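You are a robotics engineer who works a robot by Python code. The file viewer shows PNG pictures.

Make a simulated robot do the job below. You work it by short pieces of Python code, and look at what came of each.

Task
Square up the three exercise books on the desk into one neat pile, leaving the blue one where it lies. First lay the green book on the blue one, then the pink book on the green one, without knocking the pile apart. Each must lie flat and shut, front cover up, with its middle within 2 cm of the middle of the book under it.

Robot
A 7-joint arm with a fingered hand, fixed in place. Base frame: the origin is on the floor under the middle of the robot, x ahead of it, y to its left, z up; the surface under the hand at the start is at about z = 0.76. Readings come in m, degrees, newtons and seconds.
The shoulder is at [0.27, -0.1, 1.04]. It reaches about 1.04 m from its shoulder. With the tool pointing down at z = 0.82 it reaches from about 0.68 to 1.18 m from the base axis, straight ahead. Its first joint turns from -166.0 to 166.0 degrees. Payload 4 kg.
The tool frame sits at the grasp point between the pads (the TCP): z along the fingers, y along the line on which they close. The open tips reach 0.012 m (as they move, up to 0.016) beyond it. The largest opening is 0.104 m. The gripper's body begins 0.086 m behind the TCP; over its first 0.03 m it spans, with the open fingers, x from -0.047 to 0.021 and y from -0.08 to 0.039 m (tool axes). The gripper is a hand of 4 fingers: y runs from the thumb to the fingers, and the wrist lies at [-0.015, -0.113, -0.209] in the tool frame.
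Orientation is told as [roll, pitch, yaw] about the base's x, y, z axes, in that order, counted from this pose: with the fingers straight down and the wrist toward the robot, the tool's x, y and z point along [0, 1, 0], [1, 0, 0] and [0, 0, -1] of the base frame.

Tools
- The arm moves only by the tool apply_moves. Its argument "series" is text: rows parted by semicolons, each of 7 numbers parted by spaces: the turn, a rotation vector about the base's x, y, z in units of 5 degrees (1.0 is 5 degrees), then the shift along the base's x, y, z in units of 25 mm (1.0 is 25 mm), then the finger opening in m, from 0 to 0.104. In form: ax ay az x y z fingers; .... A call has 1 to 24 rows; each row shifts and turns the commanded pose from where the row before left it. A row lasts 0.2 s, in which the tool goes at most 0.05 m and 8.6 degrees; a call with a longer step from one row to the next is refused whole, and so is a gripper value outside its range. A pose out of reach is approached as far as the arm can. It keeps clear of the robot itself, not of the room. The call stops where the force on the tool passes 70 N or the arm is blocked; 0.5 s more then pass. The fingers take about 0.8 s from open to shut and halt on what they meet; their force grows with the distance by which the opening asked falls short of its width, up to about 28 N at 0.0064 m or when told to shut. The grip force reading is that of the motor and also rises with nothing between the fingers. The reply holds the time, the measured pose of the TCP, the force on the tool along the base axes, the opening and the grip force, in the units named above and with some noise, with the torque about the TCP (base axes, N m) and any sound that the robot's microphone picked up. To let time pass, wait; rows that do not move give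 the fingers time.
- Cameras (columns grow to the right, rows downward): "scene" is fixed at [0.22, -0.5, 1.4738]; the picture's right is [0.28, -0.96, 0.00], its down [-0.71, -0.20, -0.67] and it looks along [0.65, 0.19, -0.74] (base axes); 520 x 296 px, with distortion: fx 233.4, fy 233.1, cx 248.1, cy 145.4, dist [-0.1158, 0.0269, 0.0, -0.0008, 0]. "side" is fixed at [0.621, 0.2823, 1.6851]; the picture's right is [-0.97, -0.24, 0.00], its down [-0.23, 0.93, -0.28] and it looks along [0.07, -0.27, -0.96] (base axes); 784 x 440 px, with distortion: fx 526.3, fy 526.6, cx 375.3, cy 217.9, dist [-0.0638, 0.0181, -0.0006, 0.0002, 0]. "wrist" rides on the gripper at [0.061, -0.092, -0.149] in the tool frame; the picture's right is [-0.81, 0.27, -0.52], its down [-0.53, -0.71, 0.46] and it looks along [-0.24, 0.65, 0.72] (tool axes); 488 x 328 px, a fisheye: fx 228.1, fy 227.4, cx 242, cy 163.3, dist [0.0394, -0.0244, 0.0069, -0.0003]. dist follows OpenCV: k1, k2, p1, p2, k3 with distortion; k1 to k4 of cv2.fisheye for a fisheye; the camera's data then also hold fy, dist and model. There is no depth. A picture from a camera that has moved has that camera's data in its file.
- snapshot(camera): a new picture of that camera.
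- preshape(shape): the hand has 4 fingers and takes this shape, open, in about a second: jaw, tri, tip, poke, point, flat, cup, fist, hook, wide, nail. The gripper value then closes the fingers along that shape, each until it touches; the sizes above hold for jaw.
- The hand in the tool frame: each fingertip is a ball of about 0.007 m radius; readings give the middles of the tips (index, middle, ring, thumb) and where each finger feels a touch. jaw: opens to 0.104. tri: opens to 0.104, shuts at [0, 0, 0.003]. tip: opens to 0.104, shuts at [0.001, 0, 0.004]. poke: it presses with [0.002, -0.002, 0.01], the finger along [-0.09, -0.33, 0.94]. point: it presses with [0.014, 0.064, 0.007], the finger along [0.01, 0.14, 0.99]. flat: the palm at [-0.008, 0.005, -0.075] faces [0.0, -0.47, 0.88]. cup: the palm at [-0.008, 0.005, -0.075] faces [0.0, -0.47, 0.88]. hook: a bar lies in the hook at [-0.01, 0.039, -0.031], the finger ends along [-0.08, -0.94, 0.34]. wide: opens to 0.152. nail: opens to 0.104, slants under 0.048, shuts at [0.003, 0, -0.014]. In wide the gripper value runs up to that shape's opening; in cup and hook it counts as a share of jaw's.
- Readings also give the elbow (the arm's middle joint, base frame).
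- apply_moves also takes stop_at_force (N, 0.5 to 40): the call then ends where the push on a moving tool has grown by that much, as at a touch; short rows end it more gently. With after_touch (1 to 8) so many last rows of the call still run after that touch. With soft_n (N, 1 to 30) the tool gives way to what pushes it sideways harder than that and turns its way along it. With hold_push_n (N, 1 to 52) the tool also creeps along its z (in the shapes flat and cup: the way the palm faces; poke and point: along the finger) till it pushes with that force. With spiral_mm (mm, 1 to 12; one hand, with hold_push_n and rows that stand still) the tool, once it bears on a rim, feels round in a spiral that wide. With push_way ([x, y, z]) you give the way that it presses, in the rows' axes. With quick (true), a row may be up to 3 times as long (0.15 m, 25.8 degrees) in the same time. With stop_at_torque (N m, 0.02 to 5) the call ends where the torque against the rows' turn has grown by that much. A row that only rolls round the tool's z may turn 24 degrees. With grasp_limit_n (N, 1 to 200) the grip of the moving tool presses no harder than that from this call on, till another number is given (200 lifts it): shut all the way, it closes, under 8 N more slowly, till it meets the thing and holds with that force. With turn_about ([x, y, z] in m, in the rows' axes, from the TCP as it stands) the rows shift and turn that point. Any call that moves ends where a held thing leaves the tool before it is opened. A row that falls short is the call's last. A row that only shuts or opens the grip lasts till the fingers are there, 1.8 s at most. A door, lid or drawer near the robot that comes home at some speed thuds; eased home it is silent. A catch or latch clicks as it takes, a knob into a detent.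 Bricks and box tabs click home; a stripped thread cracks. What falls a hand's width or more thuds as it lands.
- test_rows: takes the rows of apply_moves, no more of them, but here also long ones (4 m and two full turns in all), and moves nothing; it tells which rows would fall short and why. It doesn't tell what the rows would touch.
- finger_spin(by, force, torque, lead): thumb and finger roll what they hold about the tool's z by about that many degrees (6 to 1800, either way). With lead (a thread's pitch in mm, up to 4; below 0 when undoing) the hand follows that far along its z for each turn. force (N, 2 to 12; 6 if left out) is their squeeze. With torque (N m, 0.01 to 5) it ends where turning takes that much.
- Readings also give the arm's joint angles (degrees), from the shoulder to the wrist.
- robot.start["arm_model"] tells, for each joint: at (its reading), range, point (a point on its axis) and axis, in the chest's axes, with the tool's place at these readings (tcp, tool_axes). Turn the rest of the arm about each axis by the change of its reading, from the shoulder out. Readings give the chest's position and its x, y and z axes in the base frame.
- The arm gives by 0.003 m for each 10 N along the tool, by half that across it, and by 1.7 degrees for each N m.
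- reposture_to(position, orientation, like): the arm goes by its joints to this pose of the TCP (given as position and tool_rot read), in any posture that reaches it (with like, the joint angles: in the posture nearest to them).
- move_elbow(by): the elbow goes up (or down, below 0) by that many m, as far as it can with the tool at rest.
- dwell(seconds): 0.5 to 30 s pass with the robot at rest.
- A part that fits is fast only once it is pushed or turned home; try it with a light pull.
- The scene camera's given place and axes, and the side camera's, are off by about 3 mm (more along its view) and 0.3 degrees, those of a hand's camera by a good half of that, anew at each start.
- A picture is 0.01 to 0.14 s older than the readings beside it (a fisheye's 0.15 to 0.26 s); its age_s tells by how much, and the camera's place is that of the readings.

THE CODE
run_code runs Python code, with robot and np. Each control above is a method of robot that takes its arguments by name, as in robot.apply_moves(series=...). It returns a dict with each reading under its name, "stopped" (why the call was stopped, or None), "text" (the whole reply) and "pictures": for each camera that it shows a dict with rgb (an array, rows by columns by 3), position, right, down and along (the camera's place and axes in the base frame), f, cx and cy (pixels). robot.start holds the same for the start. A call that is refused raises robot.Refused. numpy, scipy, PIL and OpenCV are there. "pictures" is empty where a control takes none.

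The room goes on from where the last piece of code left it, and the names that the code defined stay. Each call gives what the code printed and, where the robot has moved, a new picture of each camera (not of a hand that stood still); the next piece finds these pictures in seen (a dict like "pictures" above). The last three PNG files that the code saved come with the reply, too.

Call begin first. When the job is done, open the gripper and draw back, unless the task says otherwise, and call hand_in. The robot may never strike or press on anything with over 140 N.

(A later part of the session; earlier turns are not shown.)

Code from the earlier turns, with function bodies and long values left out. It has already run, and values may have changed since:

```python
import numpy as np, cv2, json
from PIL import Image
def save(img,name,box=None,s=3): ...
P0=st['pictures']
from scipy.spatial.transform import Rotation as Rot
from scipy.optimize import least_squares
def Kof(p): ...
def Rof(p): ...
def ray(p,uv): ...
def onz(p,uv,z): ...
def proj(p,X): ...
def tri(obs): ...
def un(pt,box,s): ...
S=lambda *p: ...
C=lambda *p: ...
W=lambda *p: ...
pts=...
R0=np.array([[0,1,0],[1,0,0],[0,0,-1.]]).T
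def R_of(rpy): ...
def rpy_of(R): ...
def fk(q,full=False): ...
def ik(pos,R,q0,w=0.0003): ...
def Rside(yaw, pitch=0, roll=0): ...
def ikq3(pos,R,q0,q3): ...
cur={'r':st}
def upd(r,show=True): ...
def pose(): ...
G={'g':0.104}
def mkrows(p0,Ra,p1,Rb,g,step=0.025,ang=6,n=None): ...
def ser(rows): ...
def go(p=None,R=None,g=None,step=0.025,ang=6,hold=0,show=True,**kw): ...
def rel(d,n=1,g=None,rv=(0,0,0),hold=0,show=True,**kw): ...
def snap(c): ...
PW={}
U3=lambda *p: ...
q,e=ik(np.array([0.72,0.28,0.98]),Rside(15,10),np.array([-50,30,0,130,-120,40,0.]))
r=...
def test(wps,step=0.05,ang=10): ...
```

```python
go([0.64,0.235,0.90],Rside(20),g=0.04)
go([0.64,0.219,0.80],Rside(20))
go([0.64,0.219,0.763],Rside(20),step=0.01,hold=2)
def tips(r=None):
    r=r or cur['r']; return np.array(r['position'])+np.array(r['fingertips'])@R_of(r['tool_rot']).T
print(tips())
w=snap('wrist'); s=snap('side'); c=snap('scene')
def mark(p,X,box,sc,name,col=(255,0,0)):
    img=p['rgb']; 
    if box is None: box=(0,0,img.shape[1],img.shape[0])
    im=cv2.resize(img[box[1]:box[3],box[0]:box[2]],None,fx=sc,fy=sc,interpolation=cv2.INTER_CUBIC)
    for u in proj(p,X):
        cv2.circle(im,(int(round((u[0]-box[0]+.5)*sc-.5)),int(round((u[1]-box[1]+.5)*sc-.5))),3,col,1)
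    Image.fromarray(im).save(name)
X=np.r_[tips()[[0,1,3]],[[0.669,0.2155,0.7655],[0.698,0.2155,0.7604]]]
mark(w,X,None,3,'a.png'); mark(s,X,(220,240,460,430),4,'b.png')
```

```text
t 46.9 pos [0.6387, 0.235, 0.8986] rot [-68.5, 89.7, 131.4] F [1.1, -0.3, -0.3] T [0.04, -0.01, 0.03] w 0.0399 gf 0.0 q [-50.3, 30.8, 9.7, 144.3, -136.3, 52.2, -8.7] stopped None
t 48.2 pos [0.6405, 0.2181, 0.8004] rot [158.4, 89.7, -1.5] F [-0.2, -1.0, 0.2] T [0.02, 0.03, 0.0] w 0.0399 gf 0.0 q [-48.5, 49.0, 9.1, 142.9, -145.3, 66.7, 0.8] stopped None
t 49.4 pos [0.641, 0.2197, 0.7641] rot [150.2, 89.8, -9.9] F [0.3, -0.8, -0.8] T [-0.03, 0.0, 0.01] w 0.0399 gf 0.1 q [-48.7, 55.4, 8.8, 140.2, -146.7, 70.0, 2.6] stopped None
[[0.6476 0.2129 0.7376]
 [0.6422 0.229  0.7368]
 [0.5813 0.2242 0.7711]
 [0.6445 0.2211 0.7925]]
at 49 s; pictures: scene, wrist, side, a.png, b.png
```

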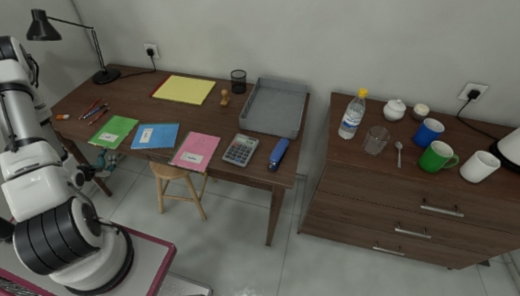

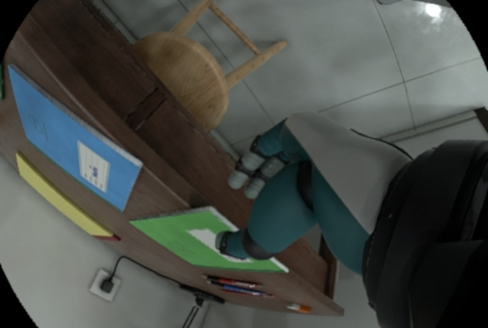

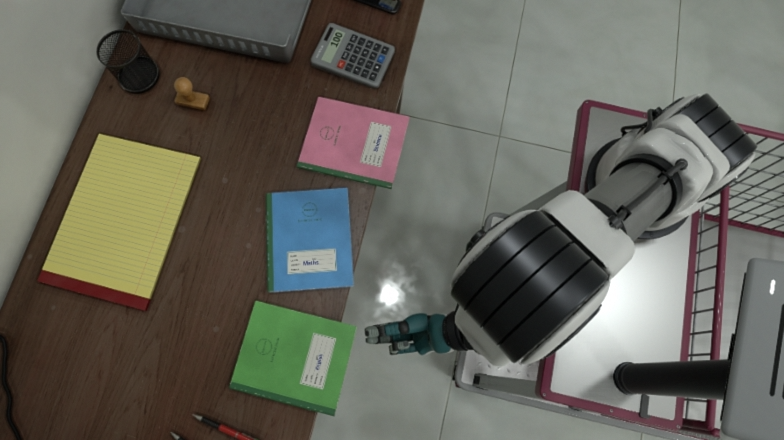

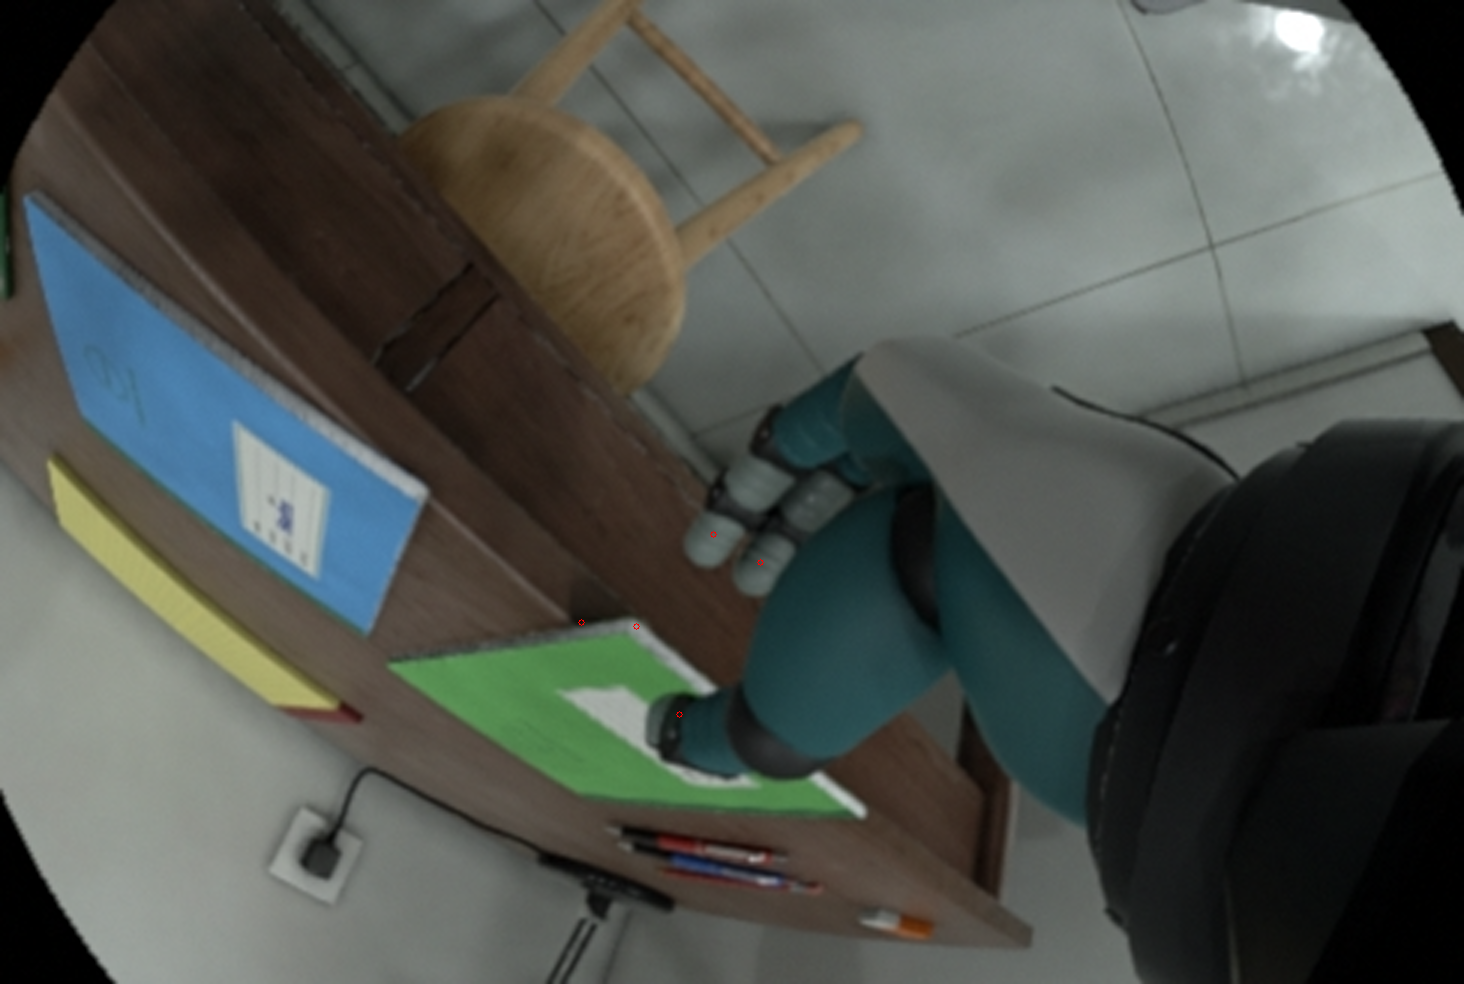

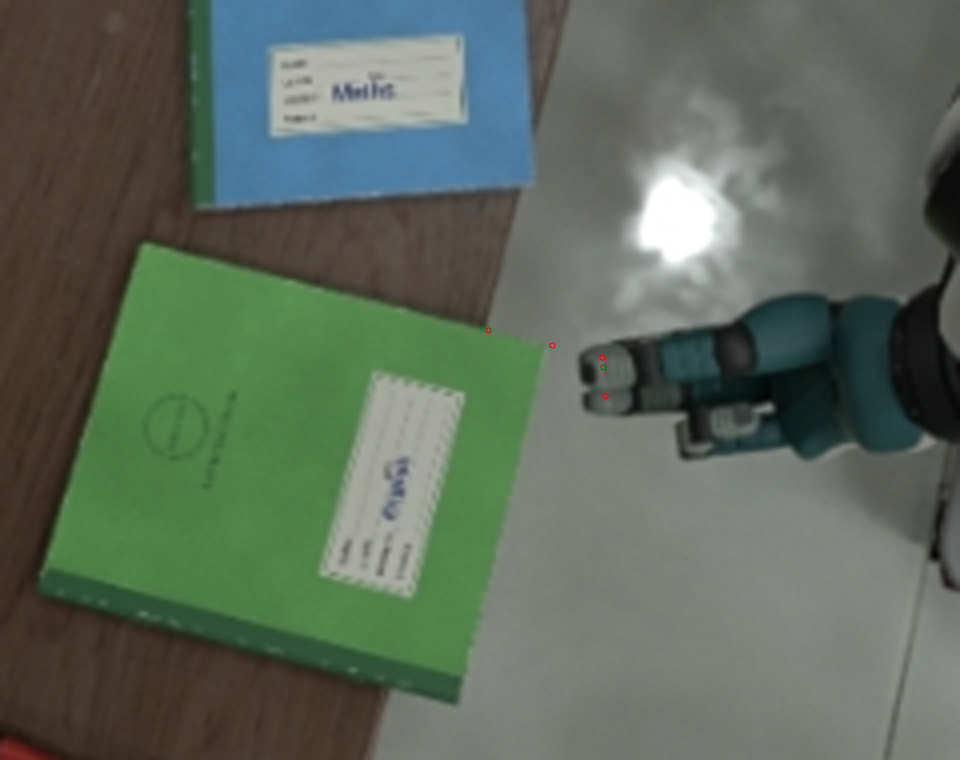

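```python
go([0.655,0.232,0.763],Rside(20),step=0.008,g=0.03)
go([0.682,0.237,0.763],Rside(20),step=0.004,stop_at_force=3)
print(tips())
r=rel([0,0,0],1,g=0.012,hold=2); print(tips())
r=rel([0,0,0],1,g=0.0,hold=4); print(r['text']); print(tips())
w=snap('wrist'); s=snap('side')
X=np.r_[tips()[[0,1,3]]]
mark(w,X,None,3,'a.png'); mark(s,X,(220,240,460,430),4,'b.png')
```

```text
t 50.4 pos [0.6547, 0.2319, 0.7615] rot [12.6, 89.6, -147.3] F [-0.6, -0.4, 0.2] T [0.02, 0.02, 0.02] w 0.0281 gf 0.1 q [-48.0, 54.8, 8.6, 137.6, -146.7, 66.6, 0.8] stopped None
t 52.3 pos [0.6815, 0.2376, 0.7642] rot [-104.4, 89.7, 95.6] F [1.1, 0.0, -0.1] T [-0.01, 0.03, -0.02] w 0.0285 gf 0.1 q [-46.0, 54.4, 7.5, 134.9, -149.2, 64.1, -0.3] stopped None
[[0.6881 0.2301 0.7414]
 [0.6821 0.2474 0.7425]
 [0.6218 0.2419 0.7715]
 [0.6839 0.239  0.7868]]
t 53.7 pos [0.6817, 0.2376, 0.7643] rot [-103.5, 89.6, 96.5] F [0.4, -0.5, 0.5] T [0.01, -0.01, -0.03] w 0.0107 gf 0.0 q [-46.0, 54.4, 7.5, 134.9, -149.1, 64.0, -0.3] stopped None
[[0.6879 0.2308 0.7507]
 [0.6824 0.2477 0.751 ]
 [0.622  0.2419 0.7716]
 [0.6841 0.2387 0.7777]]
t 55.4 pos [0.6817, 0.2378, 0.7642] rot [-95.0, 89.6, 104.9] F [-0.5, 0.5, 0.2] T [0.04, 0.04, 0.03] w 0.0007 gf 20.9 q [-45.9, 54.4, 7.5, 134.8, -149.2, 64.0, -0.4] stopped None
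time_s: 55.4
position: [0.6817, 0.2378, 0.7642]
tool_rot: [-95.0, 89.6, 104.9]
wrist_force: [-0.5, 0.5, 0.2]
mean force: [-0.08, -0.08, -0.16]
wrist_torque: [0.04, 0.04, 0.03]
grip_width: 0.0007
gripper_force: 20.9
shape: tri
fingertips: [[0.0103, 0.0065, 0.004], [-0.0089, 0.008, 0.0022], [-0.0252, -0.006, -0.0644], [0.0005, -0.0083, 0.0014]]
touch: [[0.0107, 0.0019, 0.0052], [-0.009, 0.0016, 0.0029], -, [0.0012, -0.0044, 0.0023]]
joint angles: [-45.9, 54.4, 7.5, 134.8, -149.2, 64.0, -0.4]
elbow: [0.5221, 0.1666, 1.2545]
joints allow a turn about the tool's z of: [10.0, -140.0]
chest position: [0.272, 0.0003, 1.0388]
chest axes: [[1.0, 0.0, -0.0017], [0.0, 1.0, -0.0003], [0.0017, 0.0003, 1.0]]
[[0.689  0.2295 0.7576]
 [0.6807 0.247  0.7563]
 [0.6126 0.2395 0.7703]
 [0.6832 0.2378 0.7725]]
at 55 s; pictures: scene, wrist, side, a.png, b.png
```

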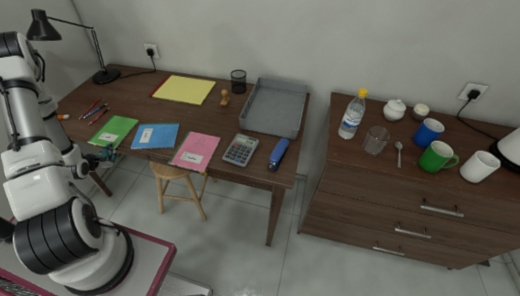

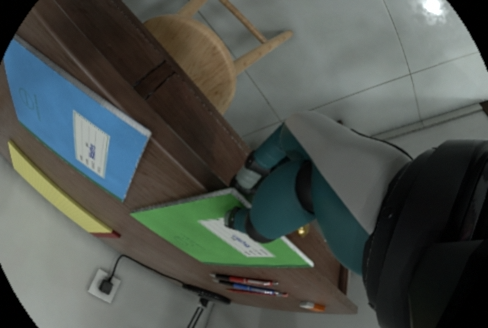

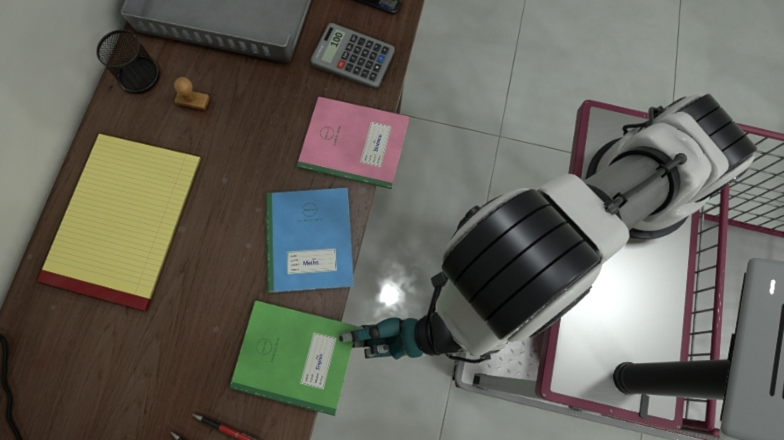

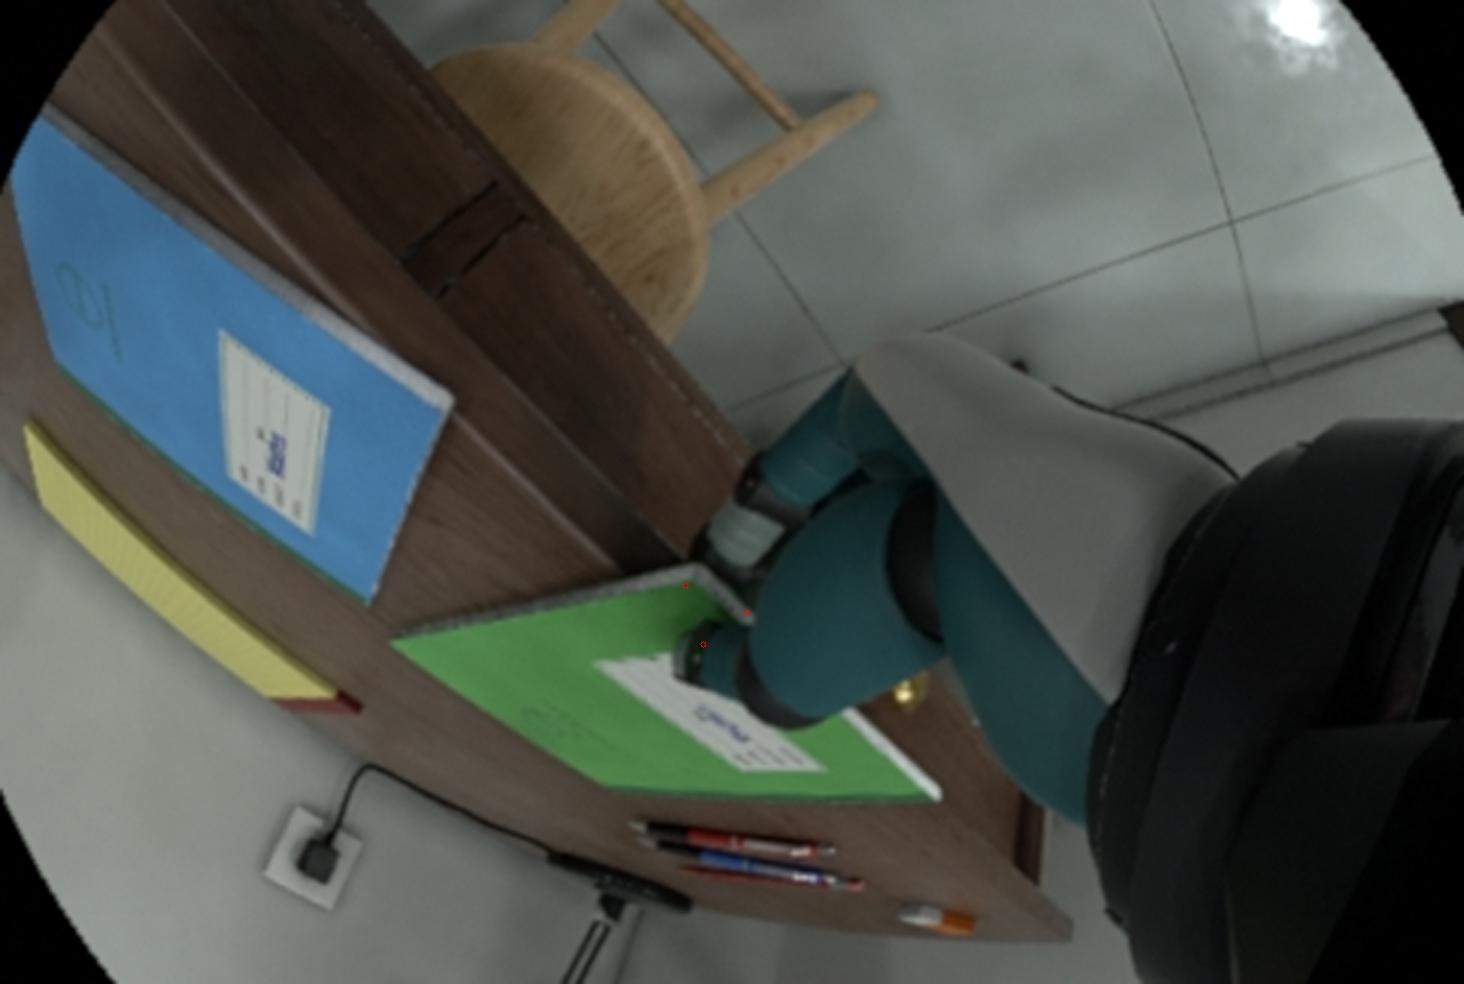

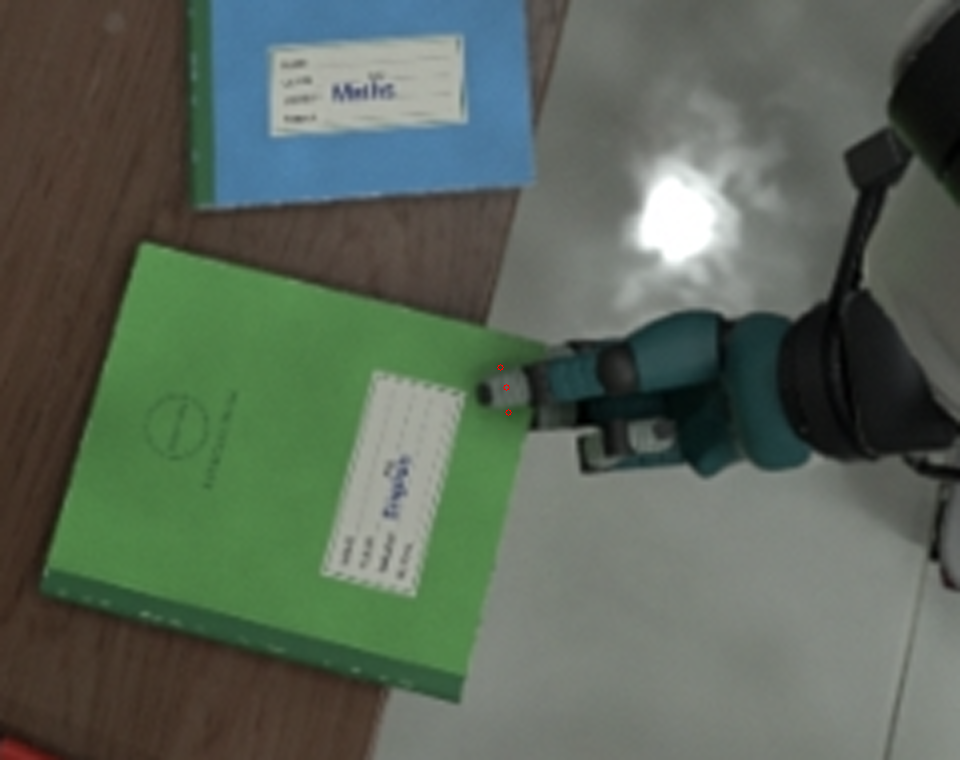

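```python
r=rel([0,0,0.03],10,hold=3); print(r['fingertips'],r.get('touch'),r.get('mean force'))
w=snap('wrist'); s=snap('side'); c=snap('scene')
X=np.r_[tips()[[0,1,3]]]
mark(w,X,None,3,'a.png'); mark(s,X,(220,240,460,430),4,'b.png'); mark(c,X,(60,90,200,180),7,'c.png')
```

```text
t 58.3 pos [0.6806, 0.2365, 0.7941] rot [-77.9, 89.7, 122.1] F [-0.2, -1.4, -0.9] T [-0.04, 0.09, -0.01] w 0.0004 gf 27.9 q [-45.7, 49.5, 7.9, 136.8, -147.9, 61.3, -1.9] stopped None
[[0.0071, 0.006, 0.0044], [-0.0066, 0.0078, 0.0034], [-0.0249, -0.0049, -0.0661], [0.0002, -0.0077, 0.0019]] [[0.0056, 0.0013, 0.0045], [-0.0082, 0.0022, 0.0044], None, [-0.0007, -0.0041, 0.0014]] [0.01, -0.08, -1.21]
at 58 s; pictures: scene, wrist, side, a.png, b.png, c.png
```

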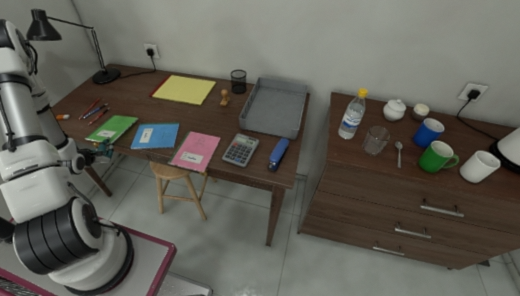

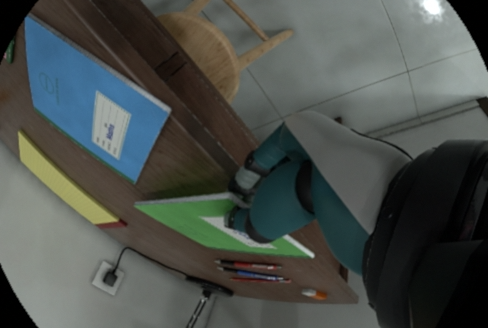

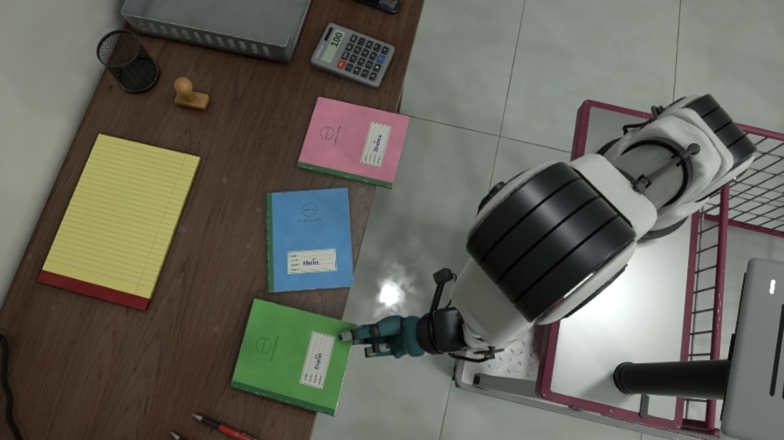

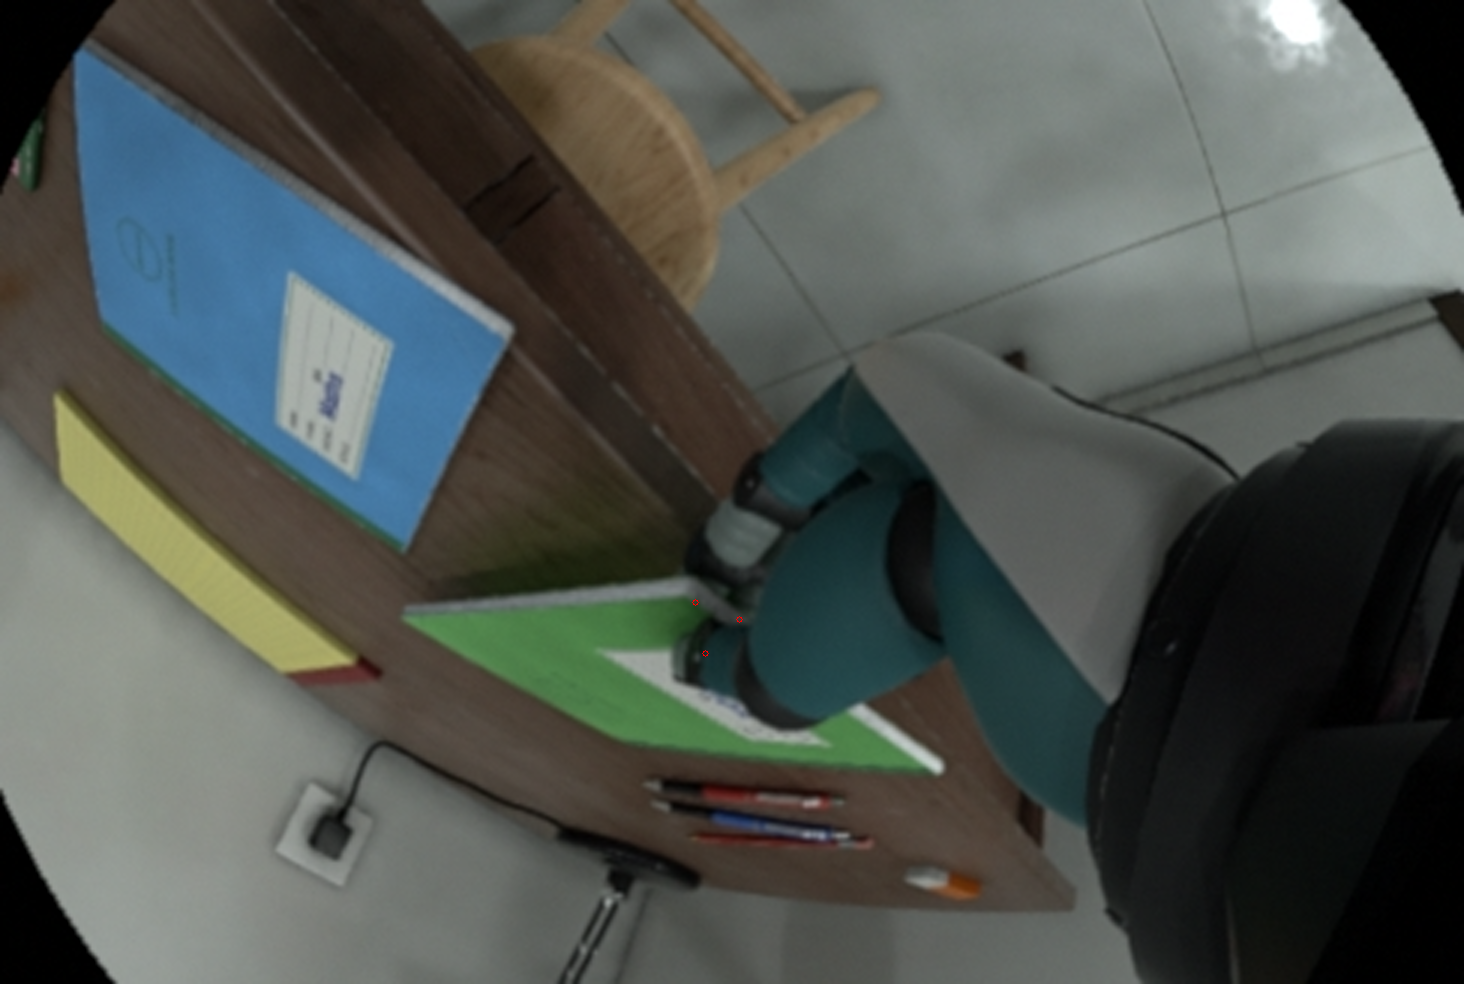

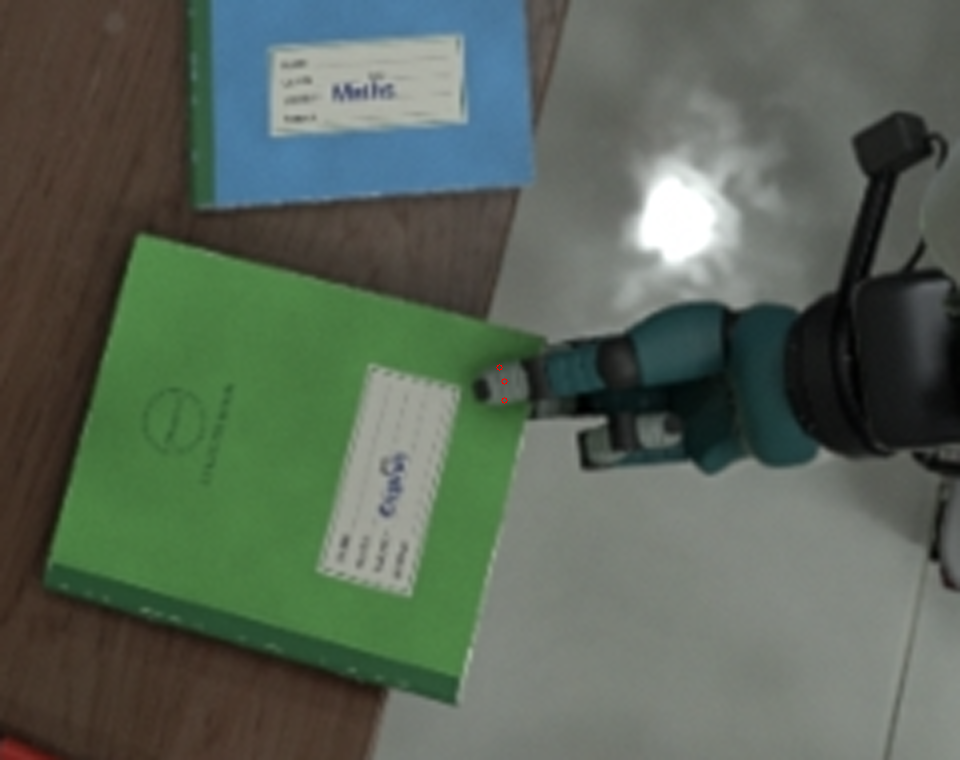

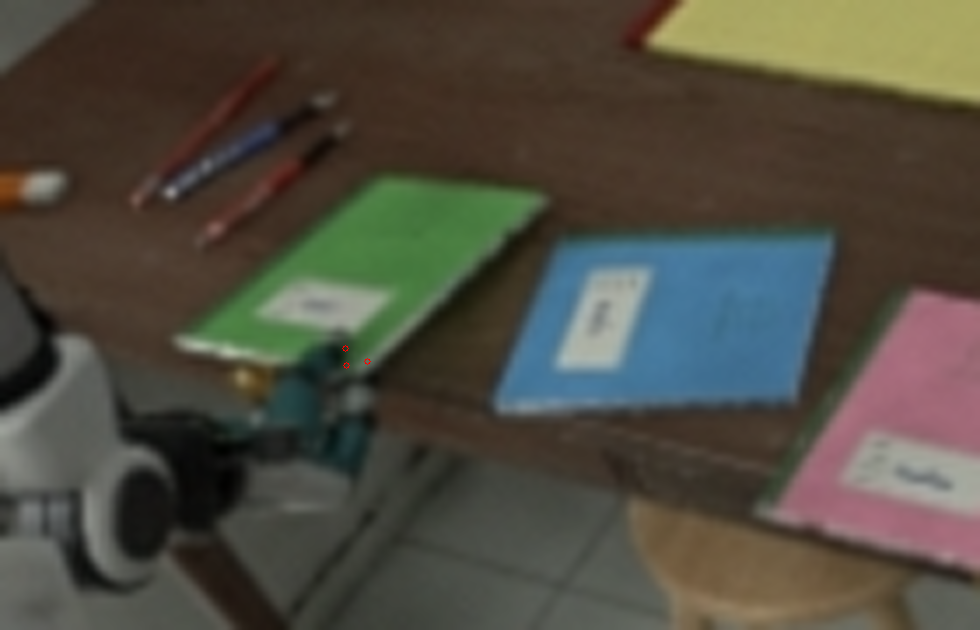

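```python
S4=lambda *p:un(p,(220,240),4); C7=lambda *p:un(p,(60,90),7)
for nm,a,b,cc in [('open_top',S4(139,233),U3(403,618),C7(551,196)),('spine_top',S4(44,583),U3(617,742),C7(378,174)),('spine_bot',S4(457,705),U3(938,772),C7(174,339)),('open_bot',S4(547,338),U3(688,596),None)]:
    print(nm,tri([(s,a),(w,b)]+([(c,cc)] if cc is not None else [])))
r=rel([0,0,0.04],10,hold=3); print(r['fingertips'],r.get('touch'),r.get('mean force'))
w=snap('wrist'); s=snap('side'); c=snap('scene')
X=np.r_[tips()[[0,1,3]]]
mark(w,X,None,3,'a.png'); mark(s,X,(220,240,460,430),4,'b.png'); mark(c,X,(60,90,200,180),7,'c.png')
```

```text
open_top (array([0.853 , 0.214 , 0.7827]), [array([-0.4, -0.2]), array([-0.4, -0.3]), array([-0.2,  0.1])])
spine_top (array([0.8531, 0.3605, 0.7695]), [array([-0.9, -2.1]), array([3.1, 2.1]), array([0.6, 0.2])])
spine_bot (array([0.6697, 0.3668, 0.7847]), [array([-0.3,  0.5]), array([2.2, 2.4]), array([1.1, 0.2])])
open_bot (array([0.6702, 0.2153, 0.8008]), [array([-0.1, -0.3]), array([0.7, 0.2])])
t 61.2 pos [0.6814, 0.2375, 0.8339] rot [-119.6, 89.7, 80.4] F [0.8, 0.1, -1.5] T [-0.05, 0.05, -0.02] w 0.0001 gf 28.1 q [-45.7, 43.0, 8.3, 138.7, -145.7, 57.4, -4.6] stopped None
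[[0.0129, 0.0044, 0.003], [-0.0096, 0.0068, 0.0036], [-0.0249, -0.0049, -0.0661], [0.0, -0.0086, 0.0036]] [[0.0125, -0.0003, 0.0042], [-0.0112, 0.0034, 0.0051], None, [0.0013, -0.0051, 0.0018]] [0.02, 0.23, -1.04]
at 61 s; pictures: scene, wrist, side, a.png, b.png, c.png
```

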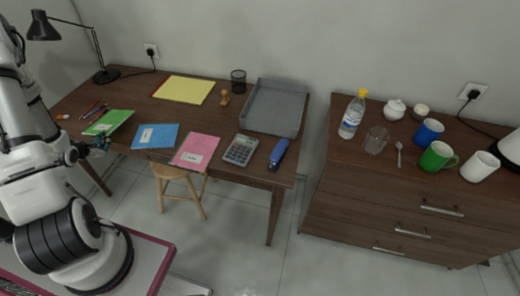

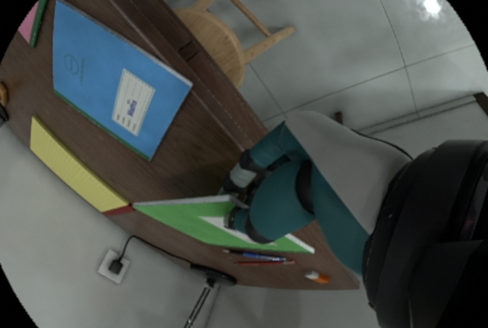

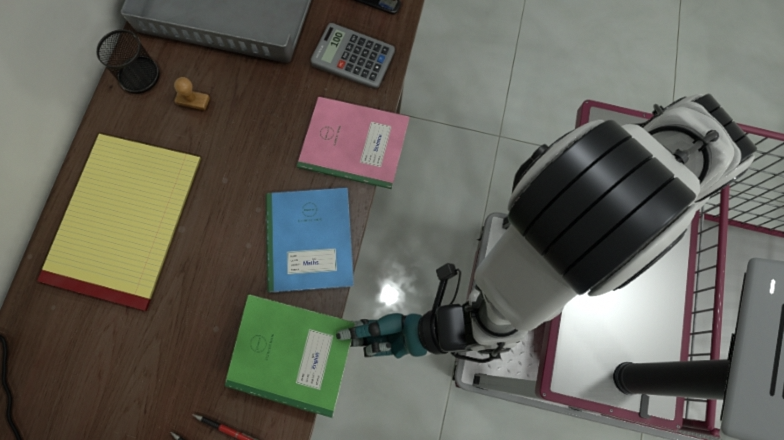

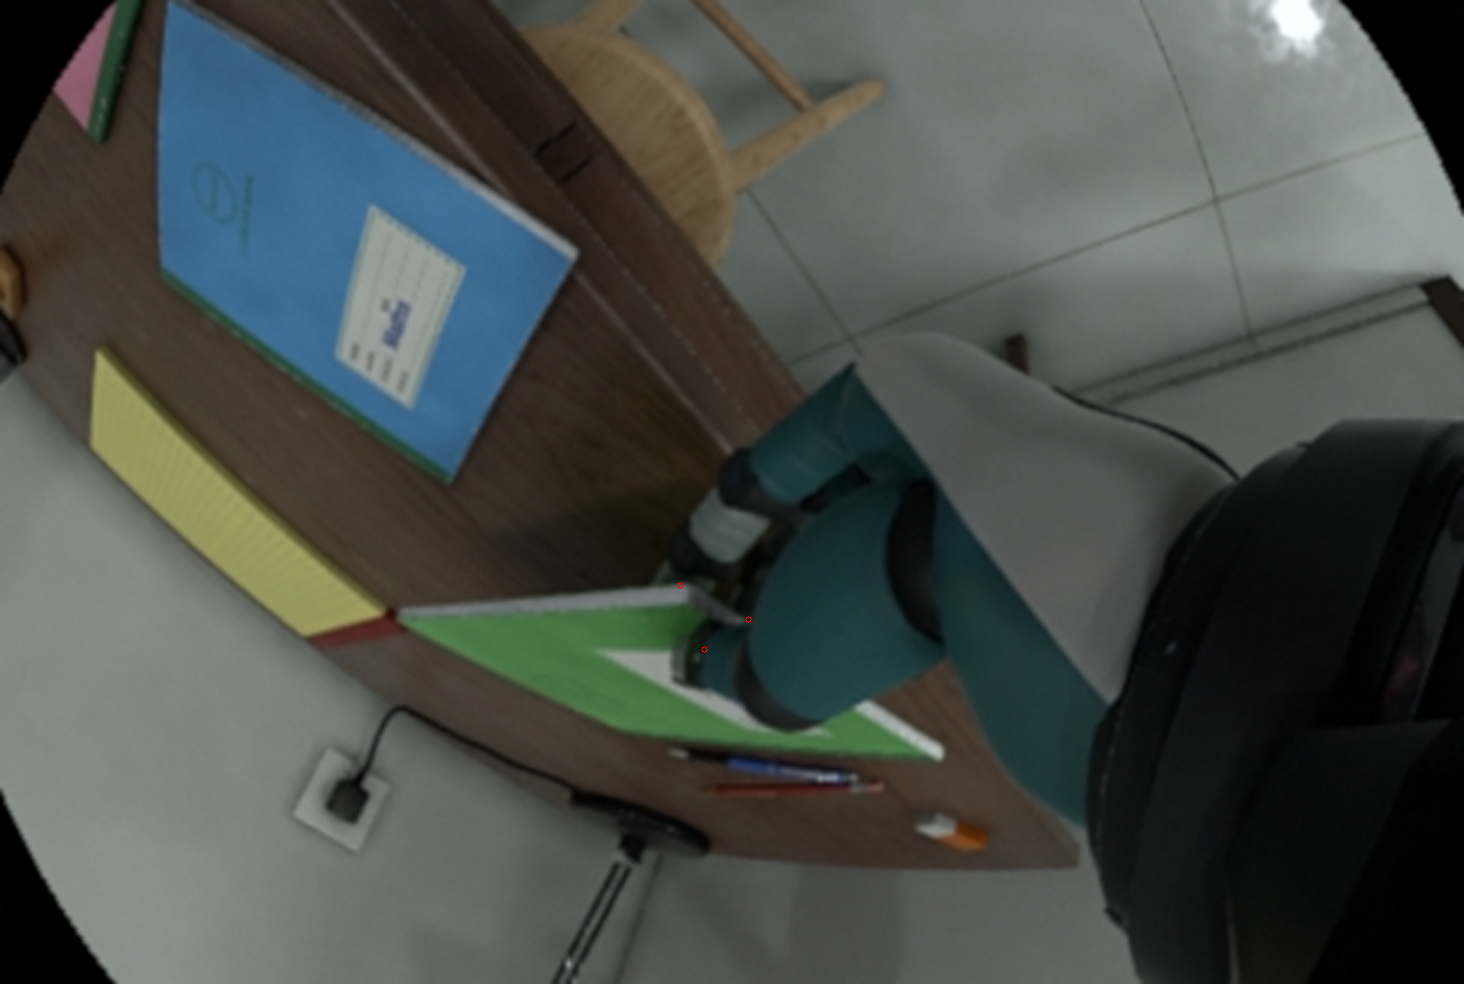

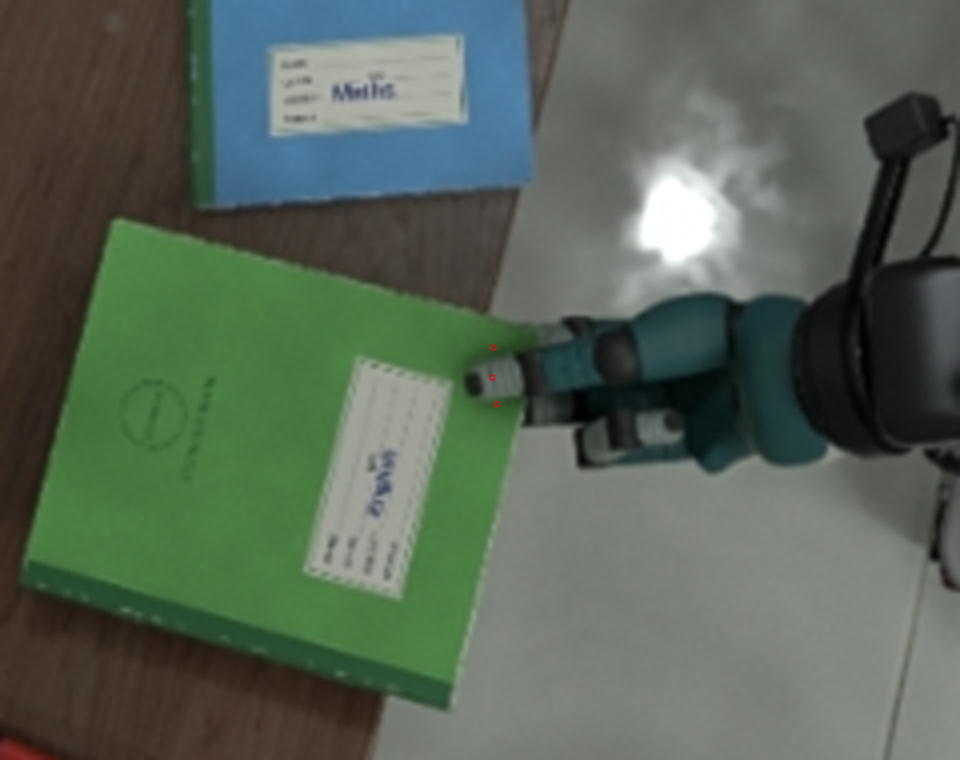

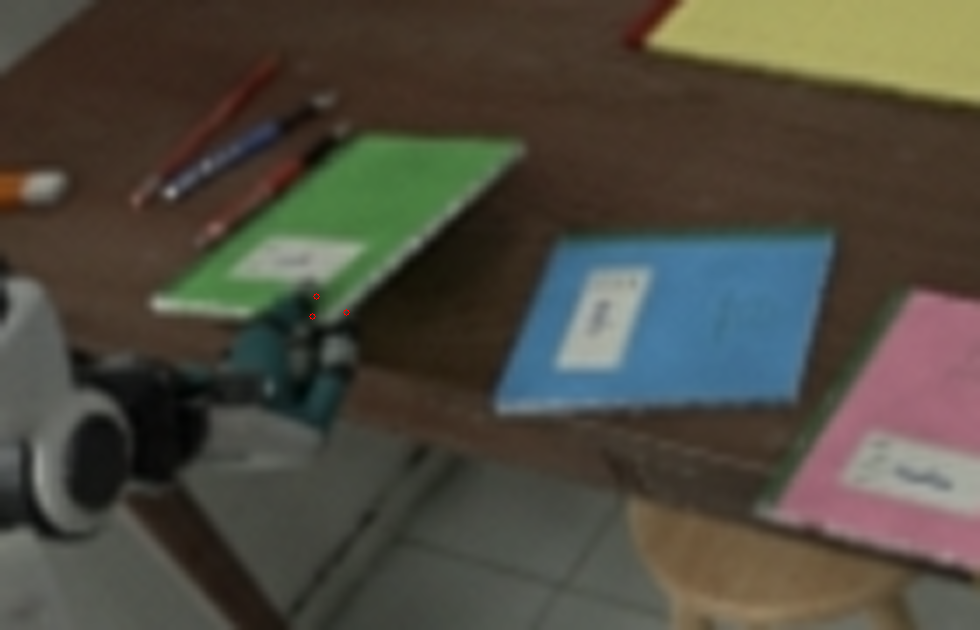

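```python
L,Wd=0.181,0.150
# book frame: X toward the top edge, Y toward the spine, origin at middle of the top face
BC={'open_top':[L/2,-Wd/2,0],'spine_top':[L/2,Wd/2,0],'spine_bot':[-L/2,Wd/2,0],'open_bot':[-L/2,-Wd/2,0]}
def fitbook(obs,x0):
    def f(x):
        R=Rot.from_euler('ZYX',x[3:],degrees=True).as_matrix()
        return np.concatenate([(proj(p,x[:3]+R@np.array(BC[k]))[0]-uv) for p,k,uv in obs])
    r=least_squares(f,np.array(x0,float)); return r.x,np.round(r.fun,1)
obs=[(s,'open_top',S4(115,218)),(s,'spine_top',S4(22,578)),(s,'spine_bot',S4(449,708)),(s,'open_bot',S4(537,328)),
(w,'open_top',U3(398,620)),(w,'spine_top',U3(625,732)),(w,'spine_bot',U3(940,760)),(w,'open_bot',U3(686,603)),
(c,'open_top',C7(526,142)),(c,'spine_top',C7(358,132)),(c,'spine_bot',C7(151,297))]
x,e=fitbook(obs,[0.76,0.29,0.82,0,5,-5]); print(x,e)
pT,RT=pose(); RB=Rot.from_euler('ZYX',x[3:],degrees=True).as_matrix()
b_in_t=RT.T@(x[:3]-pT); Rb_in_t=RT.T@RB
print('corners',np.array([x[:3]+RB@np.array(v) for v in BC.values()]))
obsb=[]
for k in BC:
    a,b_,cc=pts['blue_'+k]; obsb+=[(P0['side'],k,a),(P0['scene'],k,b_),(P0['wrist'],k,cc)]
obsb+=[(w,'open_bot',U3(576,263)),(w,'spine_bot',U3(451,483)),(w,'spine_top',U3(161,275)),(w,'open_top',U3(167,3))]
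xb,e=fitbook(obsb,[0.79,0.085,0.765,-72,0,0]); print('blue',xb,e)
def toolfor(cen,yaw,pit=0,rol=0):
    RBt=Rot.from_euler('ZYX',[yaw,pit,rol],degrees=True).as_matrix()
    R=RBt@Rb_in_t.T; return np.array(cen)-R@b_in_t,R
ub=np.array([np.cos(np.radians(xb[3]+90)),np.sin(np.radians(xb[3]+90)),0]); vb=np.array([np.cos(np.radians(xb[3])),np.sin(np.radians(xb[3])),0])
for off in (0.04,0.045,0.05):
    cen=np.r_[xb[:2],0.7715]-off*ub
    p,R=toolfor(cen,xb[3],1,-1); print(off,p,Rot.from_matrix(R@Rside(0).T).as_euler('ZYX',degrees=True),p+np.array([[0.010,0.007,0.004],[-0.009,0.007,0.004],[-0.009,0.02,0.004],[-0.025,-0.006,-0.06],[-0.047,0.04,-0.05]])@R.T)
```

```text
[ 0.7619  0.2886  0.8247 -1.1736  5.153  -9.5512] [ 0.3 -0.8 -0.7 -0.2 -1.2 -0.3  0.5  0.3 -0.9 -0.2  2.6  0.8  0.4  0.1
 -0.1 -0.  -0.   0.3  0.5  0.7  1.1  0.1]
corners [[0.8516 0.2128 0.8289]
 [0.8524 0.3608 0.8042]
 [0.6722 0.3645 0.8204]
 [0.6714 0.2165 0.8452]]
blue [  0.7921   0.0862   0.7671 -72.4014  -0.6827  -0.8456] [ 1.1  1.  -0.7 -0.9 -0.2 -1.8  1.5  1.  -0.2 -0.1 -0.2 -2.   0.4 -1.
  1.   0.5  0.6 -2.   0.2 -0.7  0.  -0.5 -1.3 -2.6 -0.4 -1.8  0.  -1.
  0.9  0.8 -0.4 -1.8]
0.04 [0.6797 0.1345 0.7671] [-52.0996  -7.0565   6.7895] [[0.6756 0.125  0.7595]
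 [0.6903 0.1368 0.7617]
 [0.6925 0.1365 0.7489]
 [0.6615 0.1971 0.7686]
 [0.6924 0.2019 0.727 ]]
0.045 [0.675  0.133  0.7671] [-52.0996  -7.0565   6.7895] [[0.6708 0.1234 0.7595]
 [0.6856 0.1353 0.7617]
 [0.6877 0.1349 0.7489]
 [0.6568 0.1956 0.7686]
 [0.6876 0.2004 0.727 ]]
0.05 [0.6702 0.1314 0.7671] [-52.0996  -7.0565   6.7895] [[0.6661 0.1219 0.7595]
 [0.6808 0.1337 0.7617]
 [0.683  0.1334 0.7489]
 [0.652  0.1941 0.7686]
 [0.6829 0.1989 0.727 ]]
at 61 s; pictures: none, as the robot has not moved
```

```python
cen=np.r_[xb[:2],0.7715]-0.045*ub
pP,RP=toolfor(cen,xb[3],1,-1)
go([pP[0],pP[1],0.84],RP,ang=3.5,step=0.01); print(cur['r']['fingertips'],cur['r'].get('touch'))
go([pP[0],pP[1],0.80],RP,step=0.006,hold=1); print(cur['r']['fingertips'],cur['r'].get('touch'))
w=snap('wrist'); s=snap('side'); c=snap('scene')
def bookpts():
    p,R=pose(); return np.array([p+R@(b_in_t+Rb_in_t@np.array(v)) for v in BC.values()])
X=bookpts(); print(X)
mark(w,X,None,3,'a.png'); mark(s,X,(220,150,460,340),4,'b.png'); mark(c,X,(90,100,230,190),7,'c.png')
```

```text
t 65.9 pos [0.6772, 0.1324, 0.8401] rot [-137.3, 80.3, -9.1] F [0.2, -0.1, -0.7] T [0.06, 0.11, 0.01] w 0.0006 gf 27.9 q [-49.5, 50.5, 8.8, 114.6, -72.5, 71.0, -6.6] stopped None
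[[0.0079, 0.0054, 0.0037], [-0.014, 0.0048, 0.0027], [-0.0249, -0.0049, -0.0661], [0.0006, -0.0087, 0.0026]] [[0.0077, 0.0021, 0.0053], [-0.0138, 0.0007, 0.004], None, [-0.0004, -0.0045, 0.0016]]
t 67.9 pos [0.6731, 0.1334, 0.8009] rot [-137.3, 80.1, -8.9] F [1.4, 0.3, -1.4] T [0.07, 0.09, -0.01] w 0.0 gf 27.9 q [-50.3, 55.6, 8.0, 112.8, -73.9, 69.8, -3.2] stopped None
[[0.0084, 0.0052, 0.0038], [-0.0074, 0.0084, 0.003], [-0.0249, -0.0049, -0.0661], [-0.0009, -0.0075, 0.0021]] [[0.0084, 0.0009, 0.0044], [-0.0072, 0.0031, 0.0036], None, [0.0002, -0.0043, 0.0024]]
[[ 0.7034 -0.0359  0.8056]
 [ 0.8463  0.0096  0.8031]
 [ 0.7914  0.1821  0.8056]
 [ 0.6485  0.1365  0.8082]]
at 68 s; pictures: scene, wrist, side, a.png, b.png, c.png
```

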